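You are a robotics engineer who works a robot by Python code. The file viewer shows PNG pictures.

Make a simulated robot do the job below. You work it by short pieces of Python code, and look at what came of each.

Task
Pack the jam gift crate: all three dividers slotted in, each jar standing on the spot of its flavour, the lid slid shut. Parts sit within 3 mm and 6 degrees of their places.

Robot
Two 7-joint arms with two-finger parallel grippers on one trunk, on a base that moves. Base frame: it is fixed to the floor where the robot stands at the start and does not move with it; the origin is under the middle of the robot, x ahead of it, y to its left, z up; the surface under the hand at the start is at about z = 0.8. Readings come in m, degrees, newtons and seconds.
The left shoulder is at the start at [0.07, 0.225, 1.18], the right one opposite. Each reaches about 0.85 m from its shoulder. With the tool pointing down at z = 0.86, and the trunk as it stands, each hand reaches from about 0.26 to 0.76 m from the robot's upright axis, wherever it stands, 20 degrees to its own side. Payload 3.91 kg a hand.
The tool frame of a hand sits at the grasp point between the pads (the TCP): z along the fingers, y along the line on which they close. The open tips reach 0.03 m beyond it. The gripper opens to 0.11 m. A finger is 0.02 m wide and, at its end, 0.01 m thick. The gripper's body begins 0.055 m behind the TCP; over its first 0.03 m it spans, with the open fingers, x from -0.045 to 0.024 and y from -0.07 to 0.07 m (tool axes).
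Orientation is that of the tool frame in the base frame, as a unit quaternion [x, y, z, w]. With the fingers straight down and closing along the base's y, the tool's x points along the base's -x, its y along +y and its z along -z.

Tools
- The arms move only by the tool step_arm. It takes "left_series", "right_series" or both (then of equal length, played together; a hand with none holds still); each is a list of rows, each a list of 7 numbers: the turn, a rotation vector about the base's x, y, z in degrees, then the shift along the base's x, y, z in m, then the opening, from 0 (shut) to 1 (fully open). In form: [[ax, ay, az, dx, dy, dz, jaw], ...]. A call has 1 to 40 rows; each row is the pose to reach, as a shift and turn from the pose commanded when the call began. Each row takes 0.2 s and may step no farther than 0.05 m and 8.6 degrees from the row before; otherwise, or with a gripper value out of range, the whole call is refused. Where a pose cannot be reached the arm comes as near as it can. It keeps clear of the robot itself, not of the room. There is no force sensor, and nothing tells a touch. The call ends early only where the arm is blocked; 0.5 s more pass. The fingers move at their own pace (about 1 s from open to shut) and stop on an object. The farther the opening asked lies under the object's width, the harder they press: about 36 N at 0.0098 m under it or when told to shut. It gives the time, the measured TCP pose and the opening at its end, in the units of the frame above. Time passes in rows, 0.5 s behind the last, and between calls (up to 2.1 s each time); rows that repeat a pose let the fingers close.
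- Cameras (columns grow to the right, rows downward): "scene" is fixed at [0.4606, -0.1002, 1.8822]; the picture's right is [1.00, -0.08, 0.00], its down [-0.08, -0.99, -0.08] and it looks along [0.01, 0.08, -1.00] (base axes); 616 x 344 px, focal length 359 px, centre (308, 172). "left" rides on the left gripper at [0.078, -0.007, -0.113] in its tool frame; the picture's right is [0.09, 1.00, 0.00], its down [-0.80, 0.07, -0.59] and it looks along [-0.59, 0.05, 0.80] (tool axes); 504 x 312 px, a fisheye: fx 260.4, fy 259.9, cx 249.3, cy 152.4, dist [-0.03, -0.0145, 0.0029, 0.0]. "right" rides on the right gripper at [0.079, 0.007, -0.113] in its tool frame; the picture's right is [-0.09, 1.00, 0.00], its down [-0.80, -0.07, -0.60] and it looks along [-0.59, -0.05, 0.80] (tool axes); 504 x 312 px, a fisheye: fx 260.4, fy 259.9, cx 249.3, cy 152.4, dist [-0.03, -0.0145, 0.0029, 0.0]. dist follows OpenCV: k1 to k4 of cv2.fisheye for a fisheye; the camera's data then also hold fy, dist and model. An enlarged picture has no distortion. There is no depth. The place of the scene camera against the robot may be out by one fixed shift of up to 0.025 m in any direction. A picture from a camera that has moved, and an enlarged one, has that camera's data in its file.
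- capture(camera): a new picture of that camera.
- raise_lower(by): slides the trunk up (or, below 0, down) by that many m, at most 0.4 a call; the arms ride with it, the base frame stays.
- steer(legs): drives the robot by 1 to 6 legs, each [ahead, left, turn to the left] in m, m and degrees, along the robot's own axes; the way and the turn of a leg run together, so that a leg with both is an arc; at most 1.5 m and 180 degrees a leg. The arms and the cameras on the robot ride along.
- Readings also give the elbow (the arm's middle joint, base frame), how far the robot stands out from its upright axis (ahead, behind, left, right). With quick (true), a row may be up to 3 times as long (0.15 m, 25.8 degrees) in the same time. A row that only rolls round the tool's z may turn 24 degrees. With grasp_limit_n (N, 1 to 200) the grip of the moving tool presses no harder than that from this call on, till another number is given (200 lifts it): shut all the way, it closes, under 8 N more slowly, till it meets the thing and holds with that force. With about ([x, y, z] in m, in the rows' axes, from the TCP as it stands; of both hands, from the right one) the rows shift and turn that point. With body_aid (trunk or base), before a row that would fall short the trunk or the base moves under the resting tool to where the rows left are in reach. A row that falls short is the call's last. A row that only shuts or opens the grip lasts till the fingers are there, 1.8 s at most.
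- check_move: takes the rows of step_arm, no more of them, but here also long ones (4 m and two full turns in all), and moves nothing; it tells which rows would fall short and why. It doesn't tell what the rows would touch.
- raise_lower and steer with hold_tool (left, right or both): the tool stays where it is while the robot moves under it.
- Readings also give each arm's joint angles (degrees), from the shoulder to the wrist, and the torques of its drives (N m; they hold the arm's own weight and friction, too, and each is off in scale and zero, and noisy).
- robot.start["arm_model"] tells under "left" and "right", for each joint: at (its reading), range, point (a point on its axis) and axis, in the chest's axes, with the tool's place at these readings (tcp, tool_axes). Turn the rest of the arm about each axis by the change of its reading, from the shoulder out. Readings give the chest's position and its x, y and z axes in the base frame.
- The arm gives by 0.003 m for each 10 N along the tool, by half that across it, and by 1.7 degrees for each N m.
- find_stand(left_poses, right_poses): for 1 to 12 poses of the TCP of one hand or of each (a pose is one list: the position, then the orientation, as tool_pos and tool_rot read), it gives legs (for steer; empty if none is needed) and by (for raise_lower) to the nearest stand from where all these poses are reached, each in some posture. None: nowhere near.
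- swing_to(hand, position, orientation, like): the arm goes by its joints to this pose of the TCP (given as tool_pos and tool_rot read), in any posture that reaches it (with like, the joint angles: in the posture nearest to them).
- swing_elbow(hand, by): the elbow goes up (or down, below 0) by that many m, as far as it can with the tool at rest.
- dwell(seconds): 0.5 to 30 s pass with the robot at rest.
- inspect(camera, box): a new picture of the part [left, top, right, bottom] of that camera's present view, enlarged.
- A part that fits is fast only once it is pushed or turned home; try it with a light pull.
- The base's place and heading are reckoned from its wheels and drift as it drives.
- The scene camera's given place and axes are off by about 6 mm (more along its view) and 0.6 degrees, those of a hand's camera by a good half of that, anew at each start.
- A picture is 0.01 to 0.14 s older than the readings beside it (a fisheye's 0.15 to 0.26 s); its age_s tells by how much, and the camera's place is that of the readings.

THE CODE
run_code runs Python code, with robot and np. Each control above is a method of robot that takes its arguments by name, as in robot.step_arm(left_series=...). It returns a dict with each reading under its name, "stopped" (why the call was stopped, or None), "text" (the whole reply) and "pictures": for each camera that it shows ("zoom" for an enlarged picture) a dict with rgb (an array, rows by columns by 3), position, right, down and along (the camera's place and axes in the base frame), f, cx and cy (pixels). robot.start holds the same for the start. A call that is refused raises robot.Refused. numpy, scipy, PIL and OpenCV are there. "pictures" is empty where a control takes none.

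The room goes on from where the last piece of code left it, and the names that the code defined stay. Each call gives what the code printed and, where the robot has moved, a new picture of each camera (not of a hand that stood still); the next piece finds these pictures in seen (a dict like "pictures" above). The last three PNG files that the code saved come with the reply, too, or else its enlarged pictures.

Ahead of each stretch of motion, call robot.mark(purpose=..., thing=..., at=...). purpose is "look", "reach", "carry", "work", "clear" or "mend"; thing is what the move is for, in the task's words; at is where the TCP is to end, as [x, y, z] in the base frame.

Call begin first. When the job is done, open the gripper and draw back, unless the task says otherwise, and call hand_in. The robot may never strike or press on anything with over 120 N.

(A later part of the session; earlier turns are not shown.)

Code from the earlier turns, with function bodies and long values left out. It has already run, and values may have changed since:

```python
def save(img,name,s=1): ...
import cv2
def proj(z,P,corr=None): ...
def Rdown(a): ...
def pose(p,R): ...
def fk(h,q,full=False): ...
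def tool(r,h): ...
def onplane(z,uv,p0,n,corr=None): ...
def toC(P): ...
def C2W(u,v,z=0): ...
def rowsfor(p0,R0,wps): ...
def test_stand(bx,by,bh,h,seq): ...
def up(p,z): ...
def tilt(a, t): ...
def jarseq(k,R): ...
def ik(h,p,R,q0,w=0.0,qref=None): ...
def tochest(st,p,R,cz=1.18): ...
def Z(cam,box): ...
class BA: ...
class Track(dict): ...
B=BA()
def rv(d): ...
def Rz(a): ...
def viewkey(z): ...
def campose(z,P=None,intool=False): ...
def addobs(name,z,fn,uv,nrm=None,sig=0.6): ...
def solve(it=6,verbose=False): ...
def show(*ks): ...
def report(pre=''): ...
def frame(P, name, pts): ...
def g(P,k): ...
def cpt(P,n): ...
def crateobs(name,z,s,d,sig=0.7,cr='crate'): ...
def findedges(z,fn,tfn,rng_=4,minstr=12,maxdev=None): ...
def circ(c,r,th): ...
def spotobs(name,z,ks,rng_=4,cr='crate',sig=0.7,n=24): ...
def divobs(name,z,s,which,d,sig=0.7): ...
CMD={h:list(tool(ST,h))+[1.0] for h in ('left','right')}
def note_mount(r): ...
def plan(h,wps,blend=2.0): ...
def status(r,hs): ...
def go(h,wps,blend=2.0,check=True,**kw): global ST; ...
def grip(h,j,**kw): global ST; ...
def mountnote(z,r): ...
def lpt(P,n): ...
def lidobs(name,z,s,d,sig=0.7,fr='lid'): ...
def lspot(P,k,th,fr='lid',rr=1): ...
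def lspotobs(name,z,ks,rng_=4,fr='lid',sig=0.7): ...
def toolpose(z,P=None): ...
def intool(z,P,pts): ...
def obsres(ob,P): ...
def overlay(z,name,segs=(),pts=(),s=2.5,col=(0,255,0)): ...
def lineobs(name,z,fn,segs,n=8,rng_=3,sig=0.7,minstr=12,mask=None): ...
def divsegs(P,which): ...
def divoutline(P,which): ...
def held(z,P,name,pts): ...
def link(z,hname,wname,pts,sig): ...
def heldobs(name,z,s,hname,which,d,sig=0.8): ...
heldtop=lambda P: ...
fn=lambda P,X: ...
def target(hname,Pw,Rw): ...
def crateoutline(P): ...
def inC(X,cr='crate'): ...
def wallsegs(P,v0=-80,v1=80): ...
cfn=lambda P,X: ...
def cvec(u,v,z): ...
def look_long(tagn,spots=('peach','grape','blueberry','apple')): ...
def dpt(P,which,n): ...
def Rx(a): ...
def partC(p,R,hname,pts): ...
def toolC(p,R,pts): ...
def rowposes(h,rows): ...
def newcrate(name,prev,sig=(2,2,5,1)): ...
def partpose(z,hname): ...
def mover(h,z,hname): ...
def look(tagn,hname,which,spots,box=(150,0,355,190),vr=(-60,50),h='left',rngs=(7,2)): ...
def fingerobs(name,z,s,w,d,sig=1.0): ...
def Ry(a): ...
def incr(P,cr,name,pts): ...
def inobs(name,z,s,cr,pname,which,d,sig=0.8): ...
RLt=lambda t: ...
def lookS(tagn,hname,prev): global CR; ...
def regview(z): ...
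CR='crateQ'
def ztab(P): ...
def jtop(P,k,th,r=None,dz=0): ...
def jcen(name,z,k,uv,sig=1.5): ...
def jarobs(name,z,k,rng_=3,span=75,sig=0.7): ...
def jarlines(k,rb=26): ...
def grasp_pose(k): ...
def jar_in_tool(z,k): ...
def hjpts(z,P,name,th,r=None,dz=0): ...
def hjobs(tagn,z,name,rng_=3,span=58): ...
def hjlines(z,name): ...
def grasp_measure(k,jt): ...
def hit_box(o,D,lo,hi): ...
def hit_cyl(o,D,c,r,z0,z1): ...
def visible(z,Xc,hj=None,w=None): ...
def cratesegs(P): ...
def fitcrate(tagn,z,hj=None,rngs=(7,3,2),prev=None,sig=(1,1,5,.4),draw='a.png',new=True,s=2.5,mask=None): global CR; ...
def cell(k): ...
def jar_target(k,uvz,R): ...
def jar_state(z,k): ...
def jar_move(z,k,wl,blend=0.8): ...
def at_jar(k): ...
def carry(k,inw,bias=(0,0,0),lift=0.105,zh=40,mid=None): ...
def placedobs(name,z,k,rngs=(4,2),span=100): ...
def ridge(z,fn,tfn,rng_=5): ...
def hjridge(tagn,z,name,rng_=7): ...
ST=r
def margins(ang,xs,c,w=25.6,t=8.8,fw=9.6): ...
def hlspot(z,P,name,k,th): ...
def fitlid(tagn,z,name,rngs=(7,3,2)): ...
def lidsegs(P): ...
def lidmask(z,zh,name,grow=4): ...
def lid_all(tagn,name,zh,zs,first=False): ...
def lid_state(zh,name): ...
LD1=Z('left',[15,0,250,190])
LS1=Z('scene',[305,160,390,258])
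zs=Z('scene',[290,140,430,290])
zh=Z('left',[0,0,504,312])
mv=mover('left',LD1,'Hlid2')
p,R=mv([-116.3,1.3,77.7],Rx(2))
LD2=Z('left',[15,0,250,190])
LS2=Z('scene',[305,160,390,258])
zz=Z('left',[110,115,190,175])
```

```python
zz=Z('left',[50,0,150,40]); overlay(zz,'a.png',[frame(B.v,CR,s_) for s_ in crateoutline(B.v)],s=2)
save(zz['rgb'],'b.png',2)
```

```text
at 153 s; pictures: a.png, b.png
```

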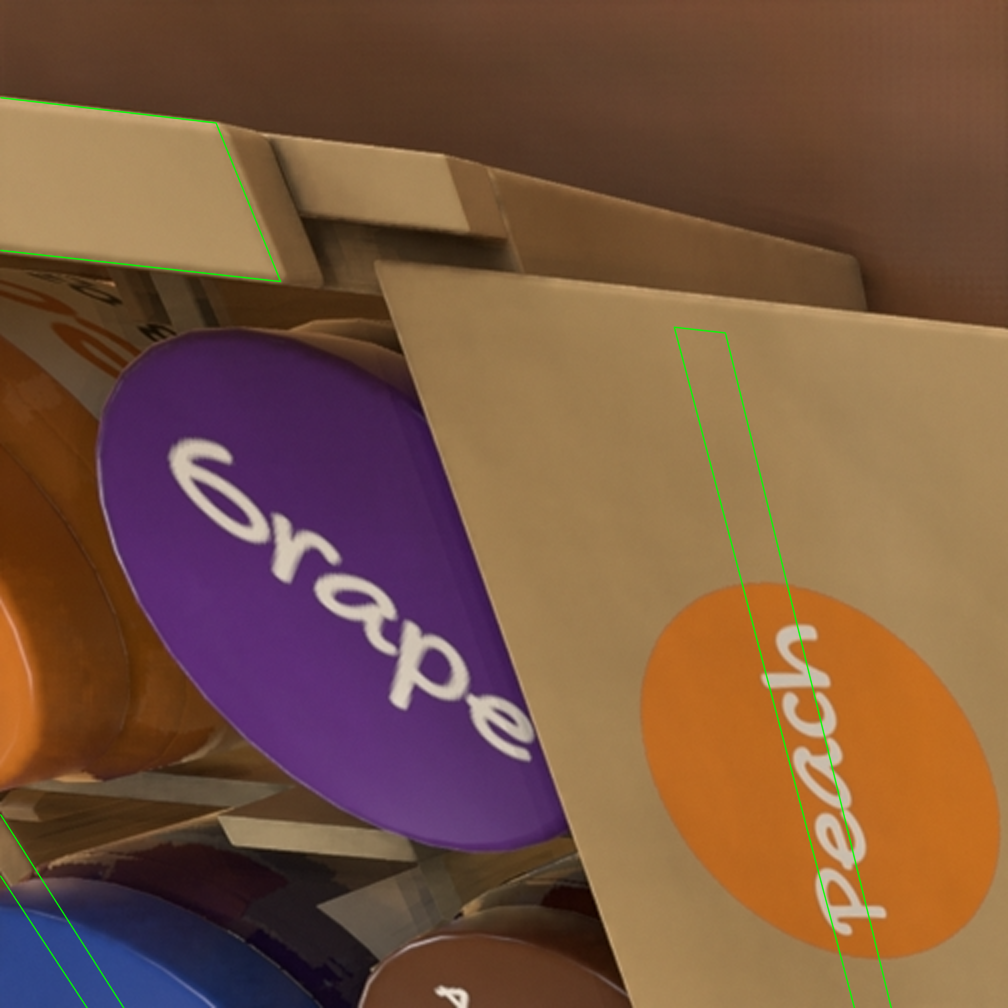

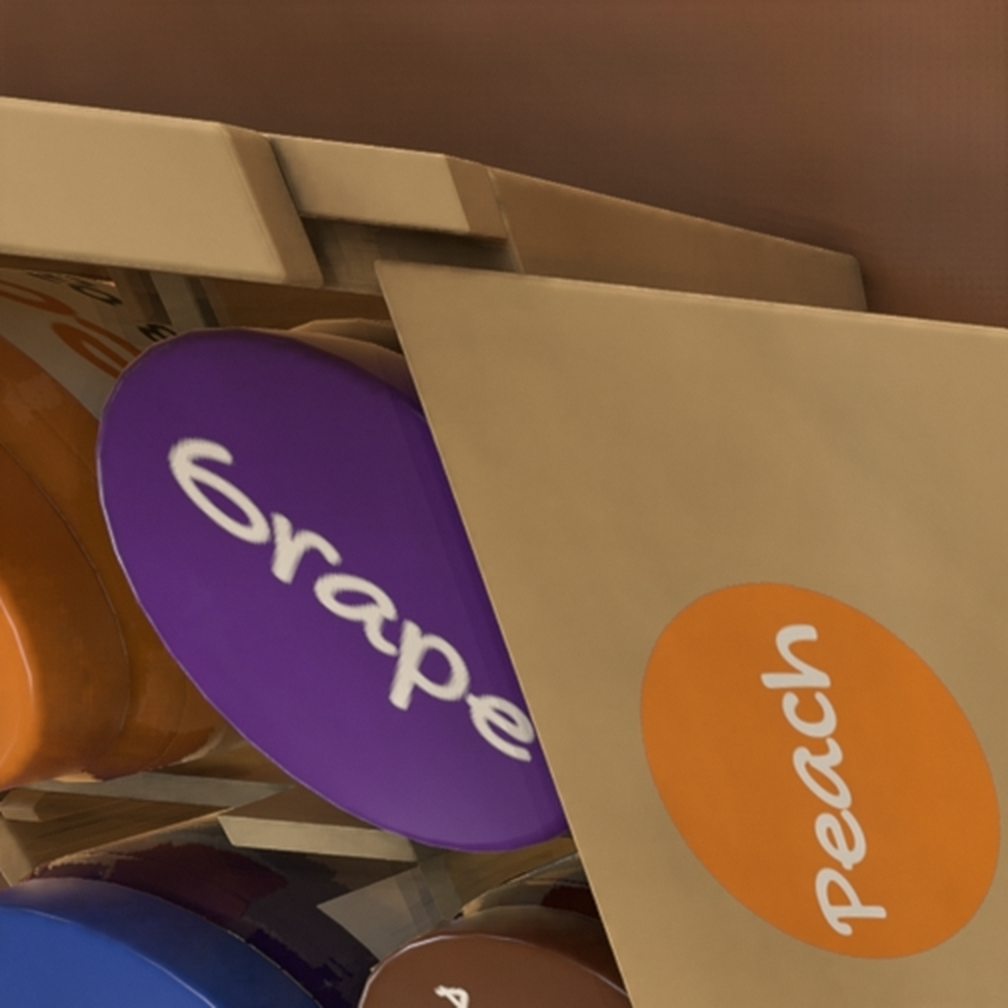

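```python
mv=mover('left',LD2,'Hlid3')
p1,R1=mv([-116.0,-0.7,77.0],Rx(1.9)); p2,R2=mv([-116.0,-0.5,73.4],Rx(0))
robot.mark(purpose='carry',thing='lid',at=[float(x) for x in p2])
r=go('left',[(p1,R1,None,0.002),(p2,R2,None,0.0015)],blend=0.8)
def lidcheck(tag,name,prev,sbox=[305,160,390,258]):
    zh=Z('left',[15,0,250,190]); zs=Z('scene',sbox)
    B.add(name,B.v[prev].copy(),[1]*6)
    fitlid('L'+tag,zh,name); lid_all(tag,name,zh,zs)
    return zh,zs
LD3,LS3=lidcheck('D3','Hlid4','Hlid3')
save(LS3['rgb'],'a.png',2)
zz=Z('left',[50,0,150,40]); save(zz['rgb'],'b.png',2)
zz=Z('scene',[335,166,365,192]); save(zz['rgb'],'c.png',2)
```

```text
5 rows
left pos [ 0.4182 -0.0786  0.9124] err mm [-0.3  1.3  1.3] rot err [ 0.1  -0.1   0.38] w 0.0091 q [112.5, -2.7, -106.2, 115.8, -64.9, 12.6, -71.4] tq [11.72, 3.0, 5.81, -1.35, 0.08, 0.01, -0.01]
t 154.8 stopped None chest [0.1631, 0.0608, 1.1799]
Hlid4 [ -0.21 -55.66  30.61   0.35  -0.12  -0.09] +- [0.19 0.19 0.43 0.33 0.26 0.12]
hlLD3grape 24 rms 0.07 max 0.16
hlLD3peach 24 rms 0.07 max 0.18
hlLD3blueberry 24 rms 0.13 max 0.21
hlLD3strawberry 9 rms 0.18 max 0.23
hlLD3apple 18 rms 0.09 max 0.19
cfLD3 92 rms 0.66 max 1.51
crateLD3 [ 573.52 -152.04  806.73  -25.4 ] +- [0.16 0.17 0.36 0.07]
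cfLhD3 41 rms 0.35 max 1.53
crateLD3 [ 573.59 -152.04  806.75  -25.45] +- [0.16 0.17 0.36 0.07]
n_left_0.3887_-0.1517_1.0226 [-1.49  0.18  0.08  0.03 -0.    0.04] +- [0.53 0.37 0.46 0.07 0.07 0.07]
lsD3peach 24 rms 0.15 max 0.28
lsD3blueberry 24 rms 0.06 max 0.11
lsD3strawberry 24 rms 0.17 max 0.30
leD3 15 rms 0.37 max 1.01
lid top corners (lead R, lead L, rear R, rear L)
 [[ -55.66  -92.59   71.05]
 [ -55.59   91.46   72.14]
 [-177.09  -92.54   70.12]
 [-177.01   91.51   71.2 ]]
at 155 s; pictures: scene, left, a.png, b.png, c.png
```

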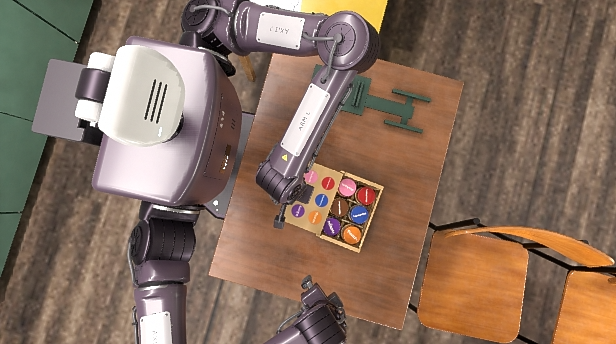

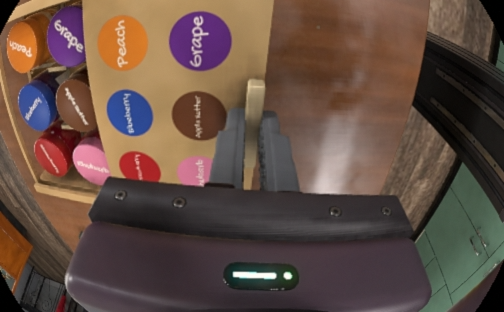

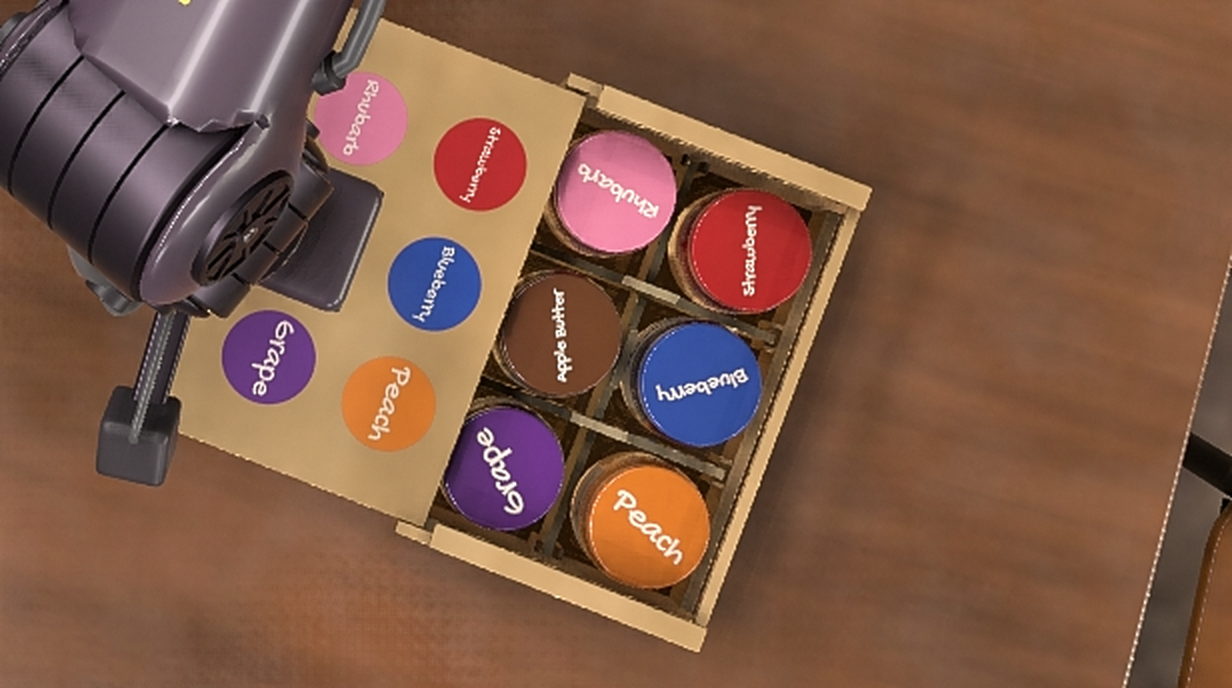

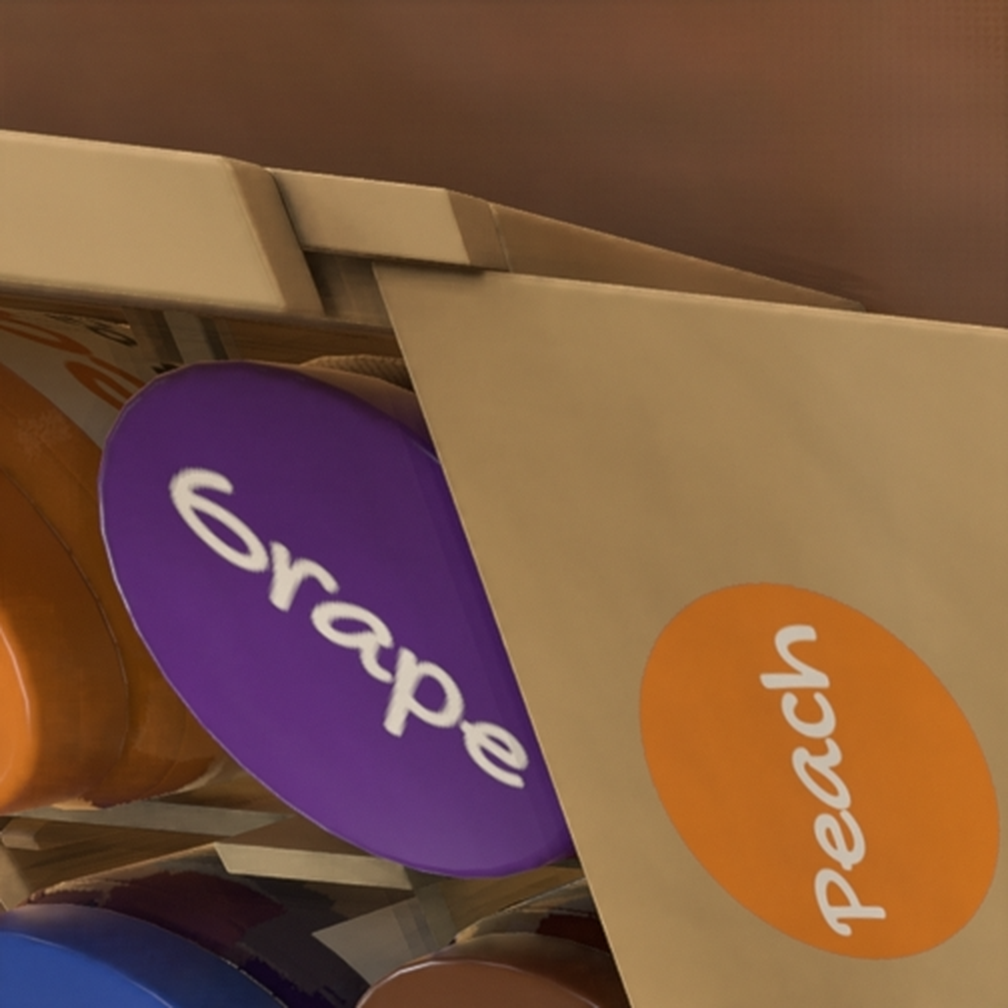

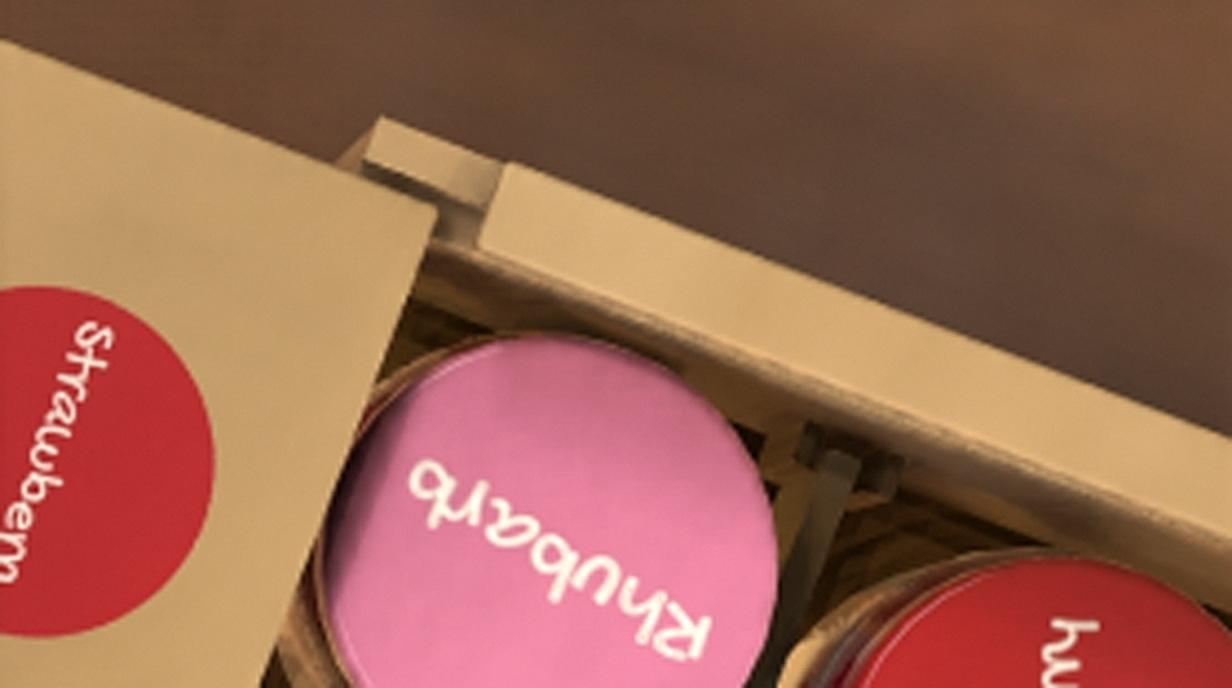

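```python
print(CMD['left'][0])
p0,R0=CMD['left'][0].copy(),CMD['left'][1].copy()
Rc=Rz(B.v[CR][3])
pend=p0+Rc@np.array([113.8,0.5,1.0])/1000
robot.mark(purpose='work',thing='lid',at=[float(x) for x in pend])
p1=p0+Rc@np.array([12,0.4,0.5])/1000; p2=p0+Rc@np.array([30,0.5,0.9])/1000
r=go('left',[(p1,R0,None,0.004),(p2,R0,None,0.006)],blend=0.8)
LD4,LS4=lidcheck('D4','Hlid5','Hlid4')
save(LS4['rgb'],'a.png',2)
zz=Z('left',[50,0,150,40]); save(zz['rgb'],'b.png',2)
```

```text
[ 0.4185 -0.0799  0.9111]
7 rows
left pos [ 0.4448 -0.0914  0.9113] err mm [-1.   1.  -0.7] rot err [0.27 0.28 0.22] w 0.0091 q [112.6, -2.3, -108.0, 111.0, -64.4, 14.4, -76.8] tq [13.68, 2.97, 6.23, -1.93, 0.02, -0.04, 0.0]
t 156.5 stopped None chest [0.1633, 0.0609, 1.1799]
Hlid5 [ -0.22 -55.74  30.55   0.52  -0.07  -0.07] +- [0.19 0.18 0.41 0.33 0.26 0.12]
hlLD4grape 24 rms 0.08 max 0.16
hlLD4peach 24 rms 0.07 max 0.20
hlLD4blueberry 24 rms 0.13 max 0.21
hlLD4strawberry 9 rms 0.19 max 0.23
hlLD4apple 18 rms 0.09 max 0.19
cfLD4 86 rms 0.66 max 1.49
crateLD4 [ 573.55 -152.03  806.78  -25.41] +- [0.16 0.16 0.34 0.07]
cfLhD4 49 rms 0.28 max 0.50
crateLD4 [ 573.54 -152.02  806.75  -25.45] +- [0.16 0.16 0.34 0.07]
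n_left_0.4164_-0.1643_1.0231 [ 0.64 -0.3   0.89  0.01 -0.05  0.04] +- [0.58 0.38 0.53 0.07 0.08 0.07]
lsD4peach 24 rms 0.23 max 0.44
lsD4blueberry 24 rms 0.11 max 0.18
lsD4strawberry 24 rms 0.14 max 0.23
leD4 13 rms 0.66 max 1.69
lid top corners (lead R, lead L, rear R, rear L)
 [[ -26.35  -91.9    74.49]
 [ -26.03   92.27   74.64]
 [-147.8   -91.68   73.44]
 [-147.48   92.48   73.59]]
at 157 s; pictures: scene, left, a.png, b.png
```

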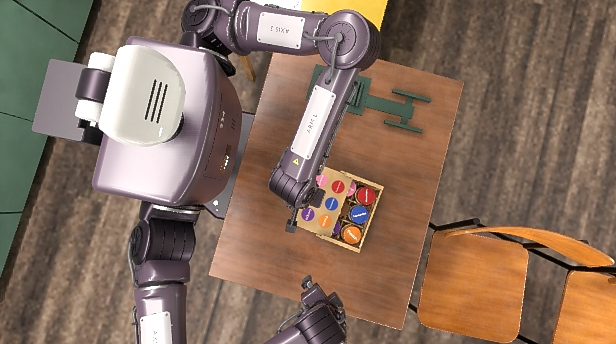

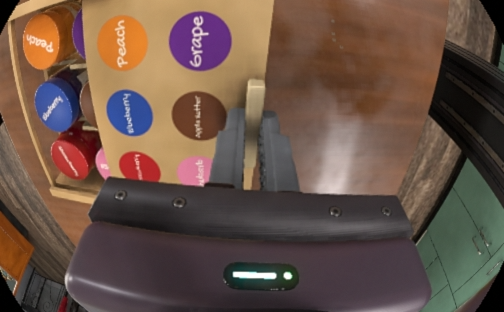

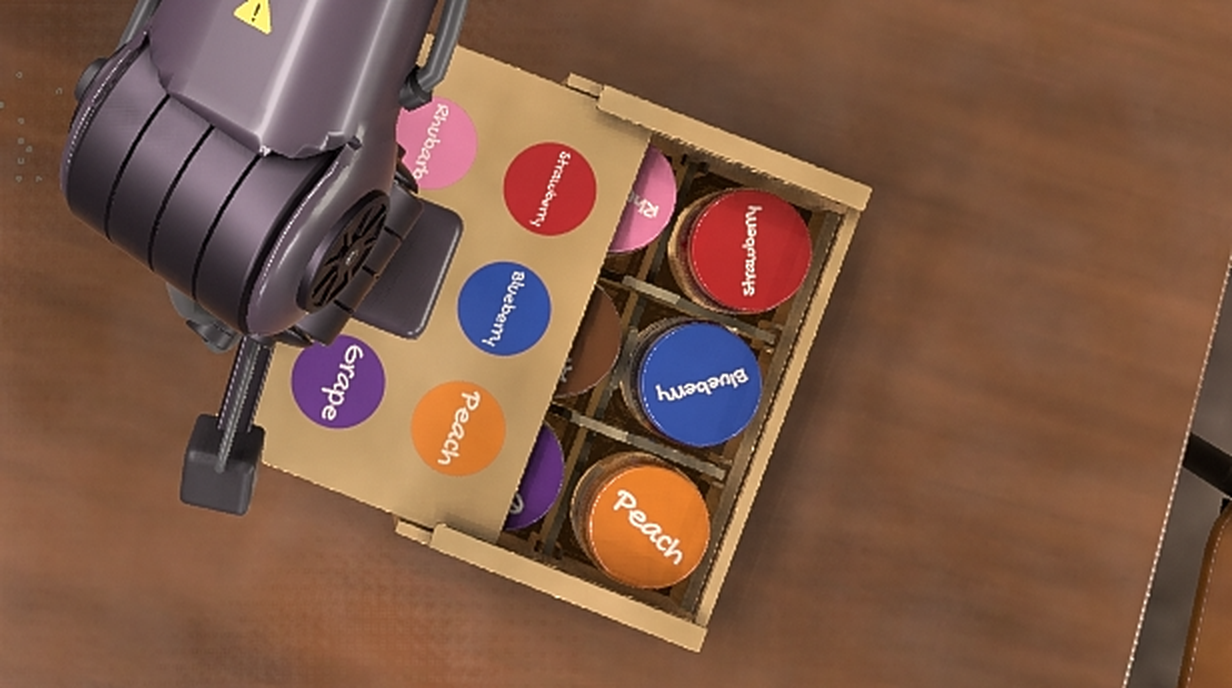

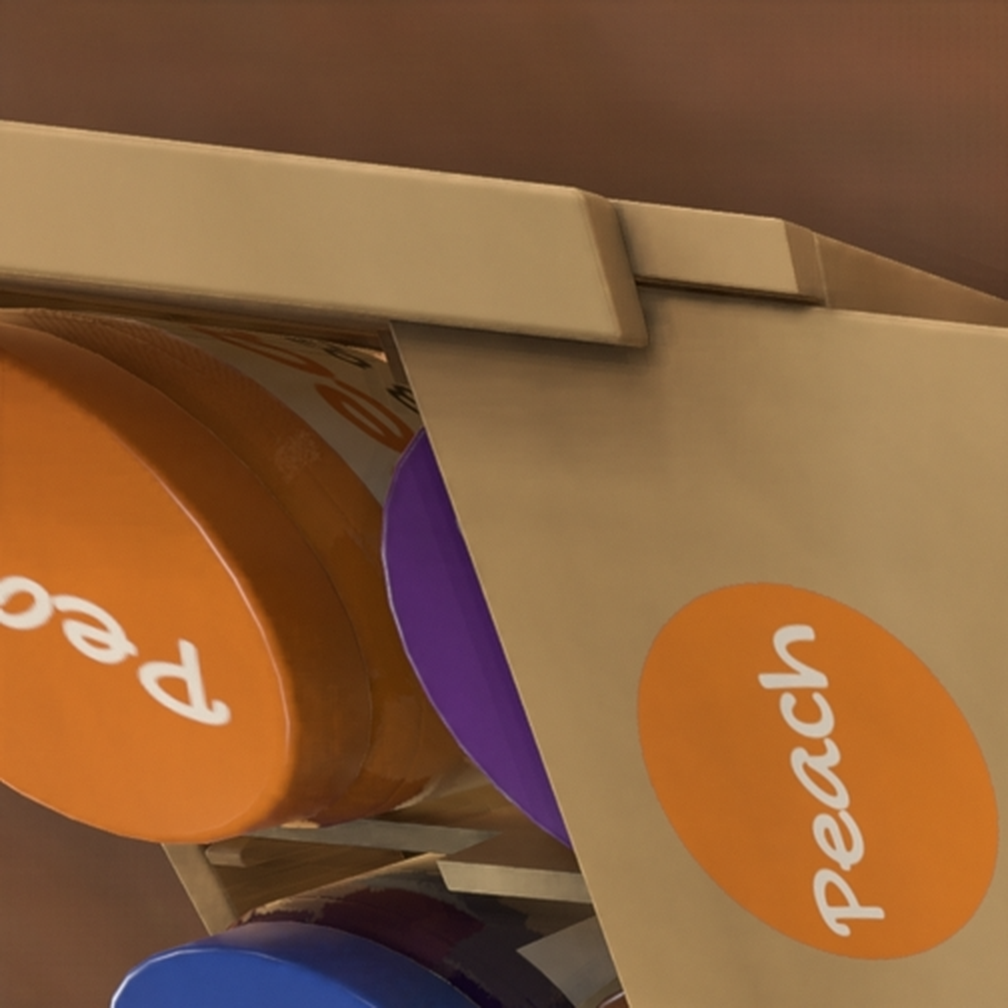

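```python
p0,R0=CMD['left'][0].copy(),CMD['left'][1].copy()
Rc=Rz(B.v[CR][3]); R1=Rc@Ry(0.3)@Rc.T@R0
p1=p0+Rc@np.array([15,-0.1,0])/1000; p2=p0+Rc@np.array([78,-0.2,0.0])/1000
r=go('left',[(p1,R1,None,0.008),(p2,R1,None,0.008)],blend=1.0)
LD5,LS5=lidcheck('D5','Hlid6','Hlid5',[310,160,395,258])
save(LS5['rgb'],'a.png',2)
zz=Z('left',[30,0,150,190]); save(zz['rgb'],'b.png',2)
```

```text
11 rows
left pos [ 0.5145 -0.1254  0.9125] err mm [-1.6  0.7  0.5] rot err [0.08 0.1  0.22] w 0.0091 q [112.3, -4.4, -112.6, 95.4, -63.5, 19.9, -89.8] tq [14.17, 2.4, 5.38, -3.0, 0.11, -0.12, -0.01]
t 159.1 stopped None chest [0.1632, 0.061, 1.1799]
Hlid6 [ -0.26 -55.74  30.65   0.43  -0.06  -0.08] +- [0.19 0.18 0.41 0.33 0.26 0.12]
hlLD5grape 24 rms 0.08 max 0.17
hlLD5peach 24 rms 0.07 max 0.16
hlLD5blueberry 24 rms 0.13 max 0.20
hlLD5strawberry 9 rms 0.18 max 0.23
hlLD5apple 18 rms 0.09 max 0.20
cfLD5 54 rms 0.81 max 1.58
crateLD5 [ 573.67 -152.05  806.8   -25.43] +- [0.16 0.17 0.33 0.08]
cfLhD5 36 rms 0.42 max 0.74
crateLD5 [ 573.66 -152.05  806.77  -25.47] +- [0.16 0.17 0.33 0.07]
n_left_0.4864_-0.1977_1.0236 [ 0.75 -0.06  0.75 -0.01 -0.02  0.04] +- [0.46 0.34 0.63 0.08 0.08 0.07]
lsD5peach 24 rms 0.06 max 0.11
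lsD5blueberry 23 rms 0.56 max 1.48
lsD5strawberry 24 rms 0.12 max 0.22
leD5 7 rms 0.08 max 0.14
lid top corners (lead R, lead L, rear R, rear L)
 [[ 51.63 -92.76  73.27]
 [ 52.4   91.4   72.72]
 [-69.79 -92.25  73.17]
 [-69.02  91.91  72.62]]
at 159 s; pictures: scene, left, a.png, b.png
```

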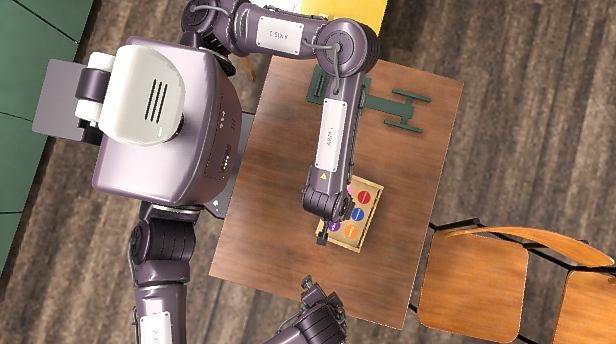

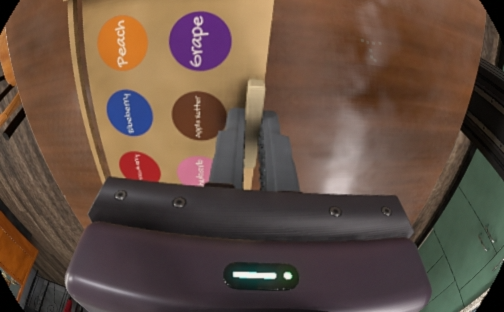

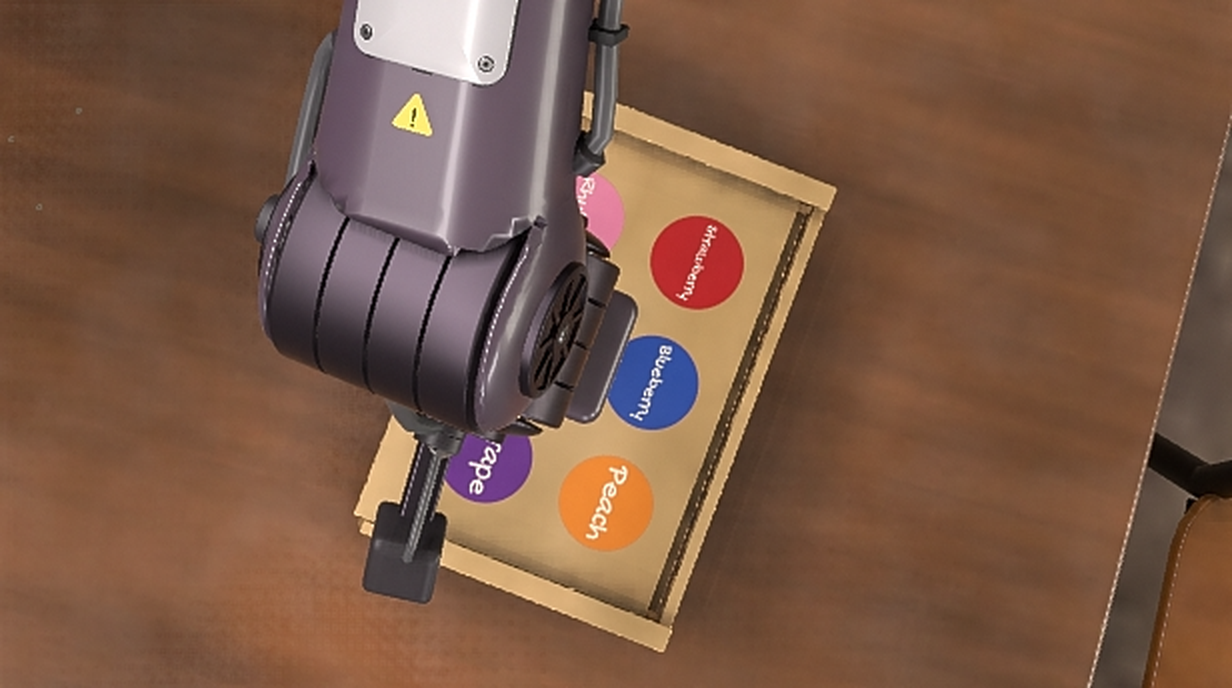

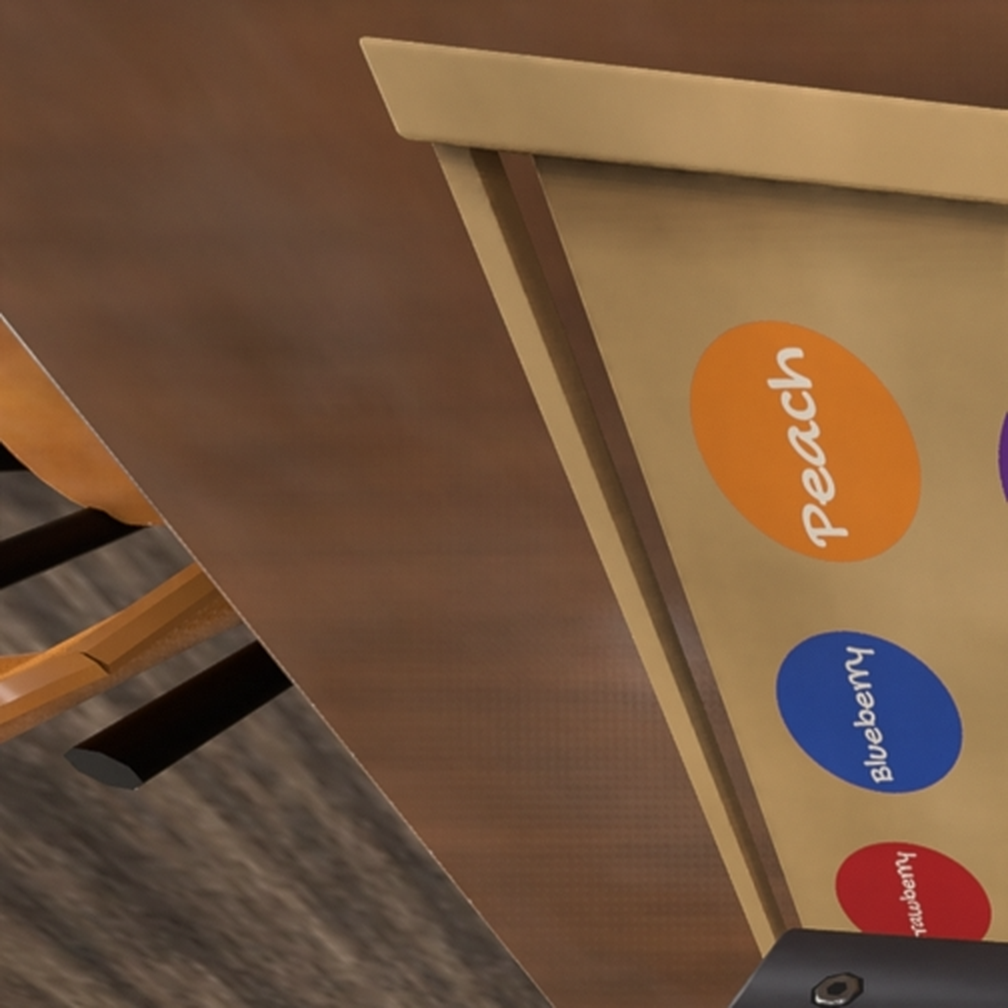

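```python
p0,R0=CMD['left'][0].copy(),CMD['left'][1].copy()
Rc=Rz(B.v[CR][3])
p1=p0+Rc@np.array([7.3,0.2,0])/1000
r=go('left',[(p1,R0,None,0.003)],blend=0.8)
LD6,LS6=lidcheck('D6','Hlid7','Hlid6',[310,160,395,258])
save(LS6['rgb'],'a.png',2)
zz=Z('left',[30,0,150,190]); save(zz['rgb'],'b.png',2)
zz=Z('scene',[360,205,385,256]); save(zz['rgb'],'c.png',2)
```

```text
4 rows
left pos [ 0.52   -0.1266  0.9119] err mm [-2.8  2.5 -0.1] rot err [0.18 0.16 0.22] w 0.0091 q [112.2, -4.8, -113.0, 93.9, -63.5, 20.7, -90.8] tq [15.79, 3.3, 5.77, -4.18, 0.22, -0.65, -0.04]
t 160.0 stopped None chest [0.1627, 0.0613, 1.1799]
Hlid7 [ -0.23 -55.72  30.63   0.35  -0.03  -0.08] +- [0.18 0.18 0.4  0.33 0.26 0.12]
hlLD6grape 24 rms 0.07 max 0.15
hlLD6peach 24 rms 0.06 max 0.18
hlLD6blueberry 24 rms 0.13 max 0.21
hlLD6strawberry 9 rms 0.18 max 0.24
hlLD6apple 18 rms 0.10 max 0.18
cfLD6 37 rms 0.95 max 1.61
crateLD6 [ 573.79 -152.1   806.82  -25.46] +- [0.16 0.17 0.32 0.08]
cfLhD6 10 rms 0.10 max 0.18
crateLD6 [ 573.77 -152.09  806.8   -25.46] +- [0.16 0.17 0.32 0.08]
n_left_0.4928_-0.2026_1.0244 [ 0.89 -0.42  0.74 -0.01 -0.02  0.  ] +- [0.58 0.76 0.66 0.08 0.08 0.08]
lsD6peach 24 rms 0.23 max 0.41
lsD6blueberry 21 rms 0.25 max 0.61
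lsD6strawberry 24 rms 0.21 max 0.34
leD6 5 rms 1.24 max 1.40
lid top corners (lead R, lead L, rear R, rear L)
 [[ 57.09 -92.23  75.99]
 [ 57.45  91.93  75.87]
 [-64.45 -91.99  75.34]
 [-64.09  92.17  75.22]]
at 160 s; pictures: scene, left, a.png, b.png, c.png
```

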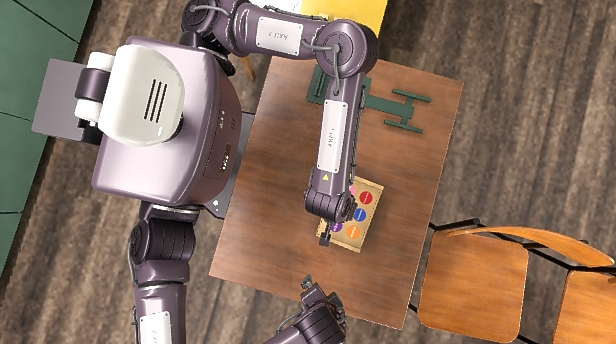

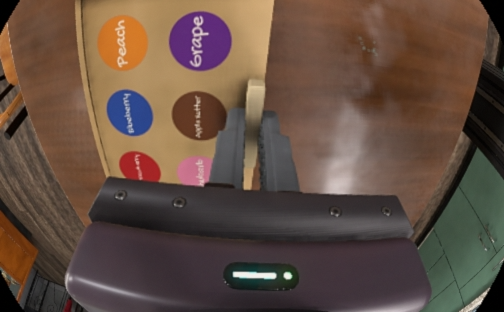

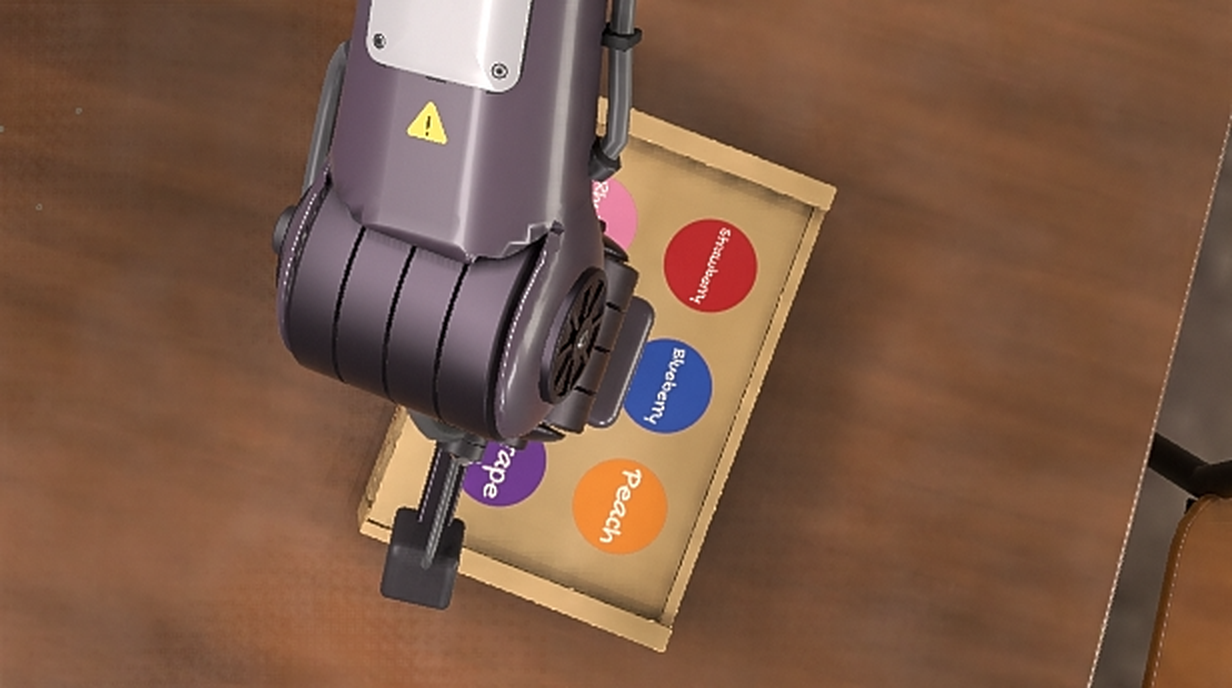

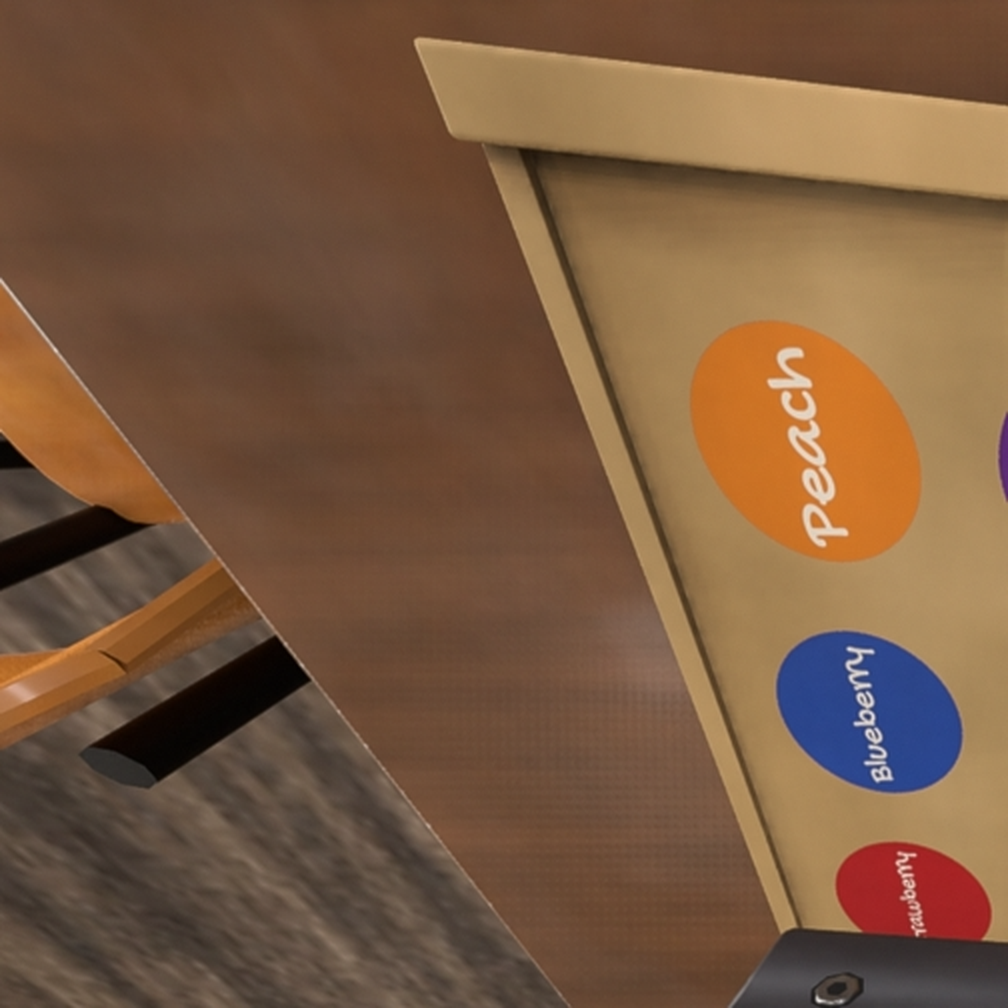

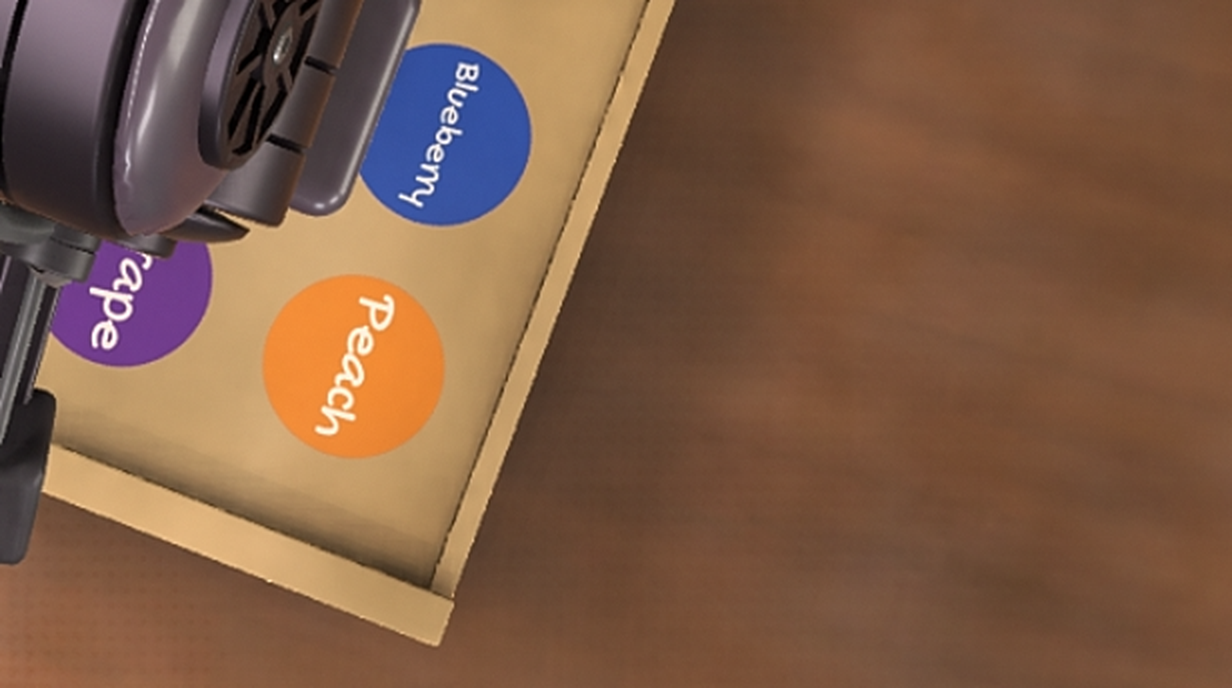

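```python
zz=Z('left',[62,0,112,50]); save(zz['rgb'],'a.png',2)
zz=Z('left',[80,130,130,185]); save(zz['rgb'],'b.png',2)
zz=Z('scene',[312,218,336,240]); save(zz['rgb'],'c.png',2)
print({k:round(float(g(B.v,k)),2) for k in ('a','ai','ar','b','bi','la','lb','zr')})
```

```text
{'a': 63.95, 'ai': 58.09, 'ar': 63.97, 'b': 97.77, 'bi': 87.96, 'la': 60.77, 'lb': 92.08, 'zr': 75.19}
at 160 s; pictures: a.png, b.png, c.png
```

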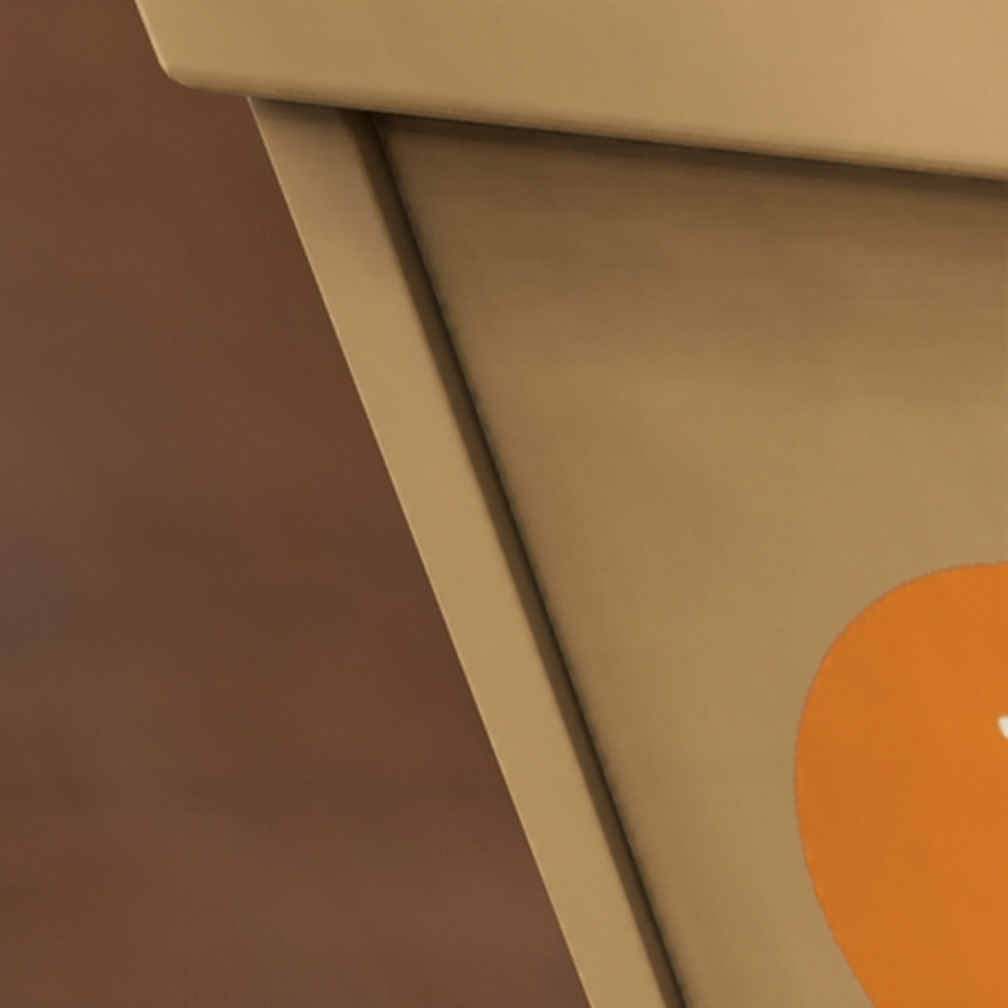

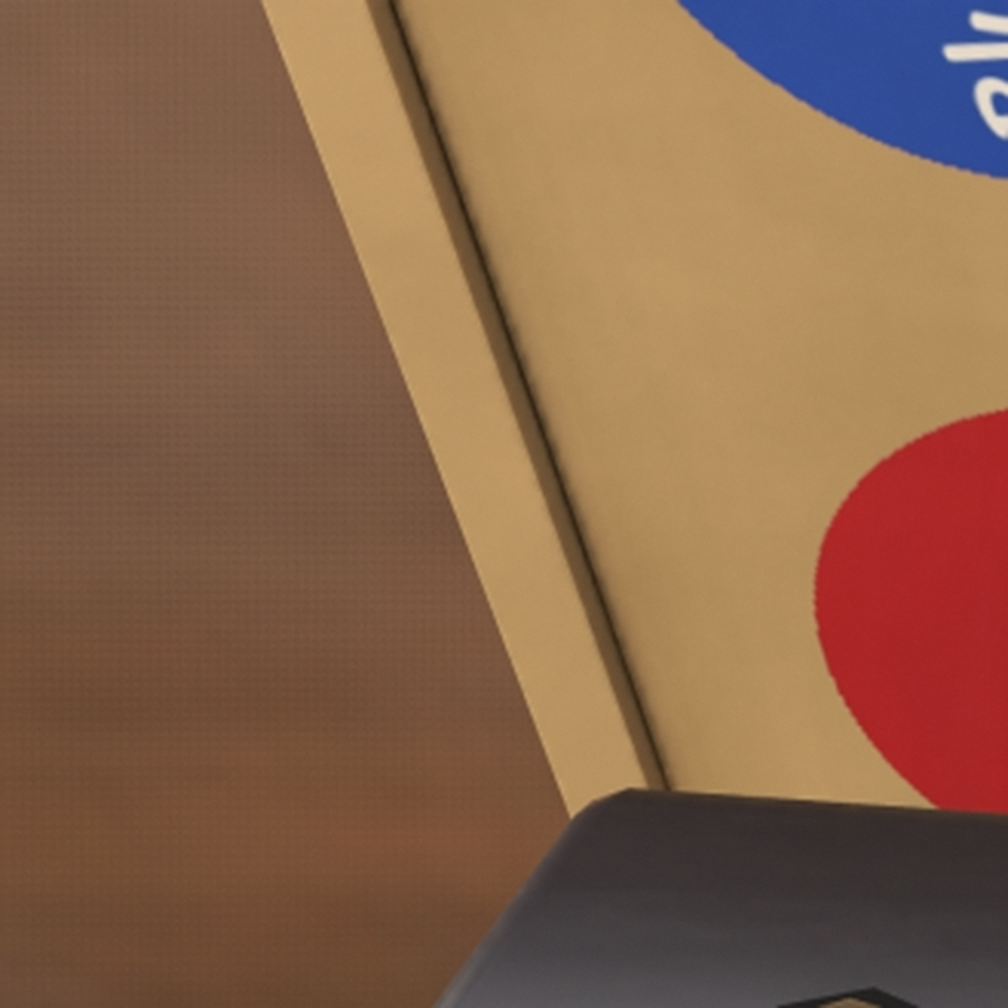

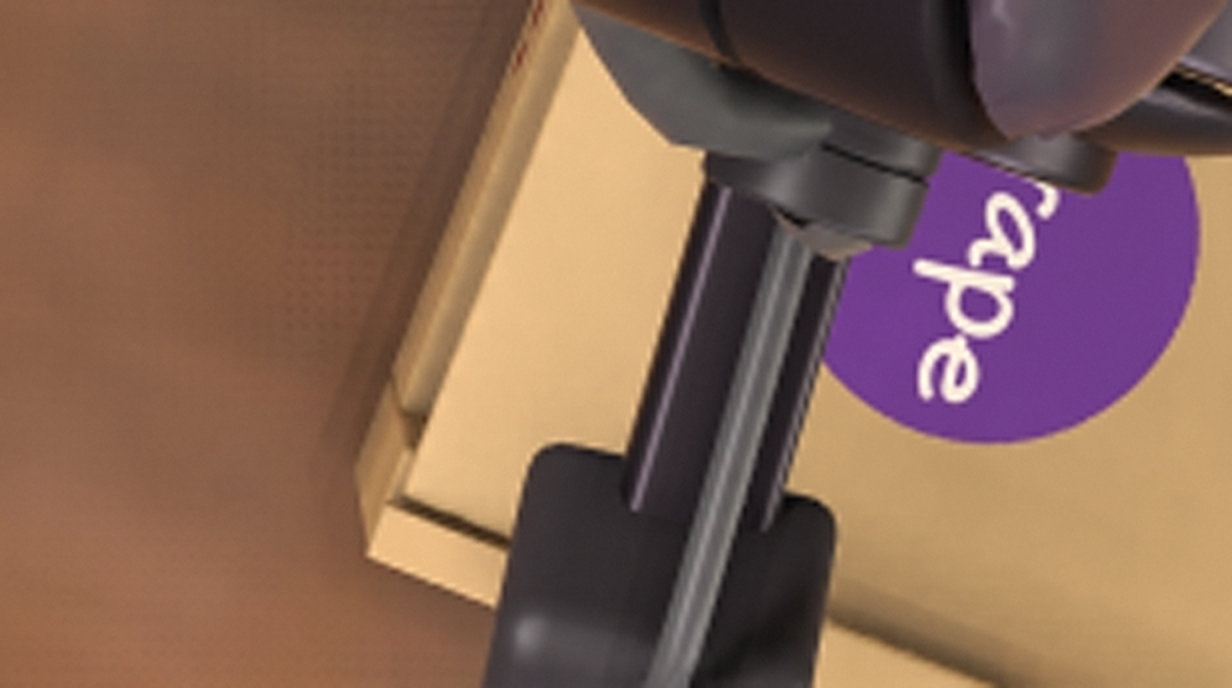

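```python
p0,R0=CMD['left'][0].copy(),CMD['left'][1].copy()
pe=np.array([0.44,0.06,1.0])
wps=[(p0+[0,0,0.05],R0,0.3,0.02),(pe,R0,1.0,0.04)]
CMDj=CMD['left'][2]
rows,_=plan('left',wps,2.0); print(robot.check_move(left_series=rows)['text'][:300])
robot.mark(purpose='clear',thing='lid',at=[float(x) for x in pe])
grip('left',0.3)
r=go('left',wps,blend=2.0)
LS7=Z('scene',[305,160,395,258]); save(LS7['rgb'],'a.png',2)
zz=Z('left',[0,0,504,312]); save(zz['rgb'],'b.png',2)
```

```text
every row is in reach
left pos [ 0.5234 -0.1281  0.911 ] err mm [ 0.6  1.  -1. ] rot err [0.28 0.23 0.22] w 0.033 q [112.2, -4.8, -113.1, 93.6, -63.5, 20.8, -91.0] tq [15.87, 2.7, 6.18, -2.78, 0.08, 0.02, -0.01]
t 161.1 stopped None chest [0.1634, 0.0608, 1.1799]
10 rows
left pos [0.4398 0.0606 0.9994] err mm [-0.2  0.6 -0.6] rot err [0.02 0.2  0.06] w 0.11 q [125.4, 29.8, -98.8, 141.5, -70.7, 26.1, -76.1] tq [9.92, -0.41, 4.33, -3.47, 0.03, 0.08, 0.0]
t 163.5 stopped None chest [0.1645, 0.0626, 1.1797]
at 163 s; pictures: scene, left, a.png, b.png
```

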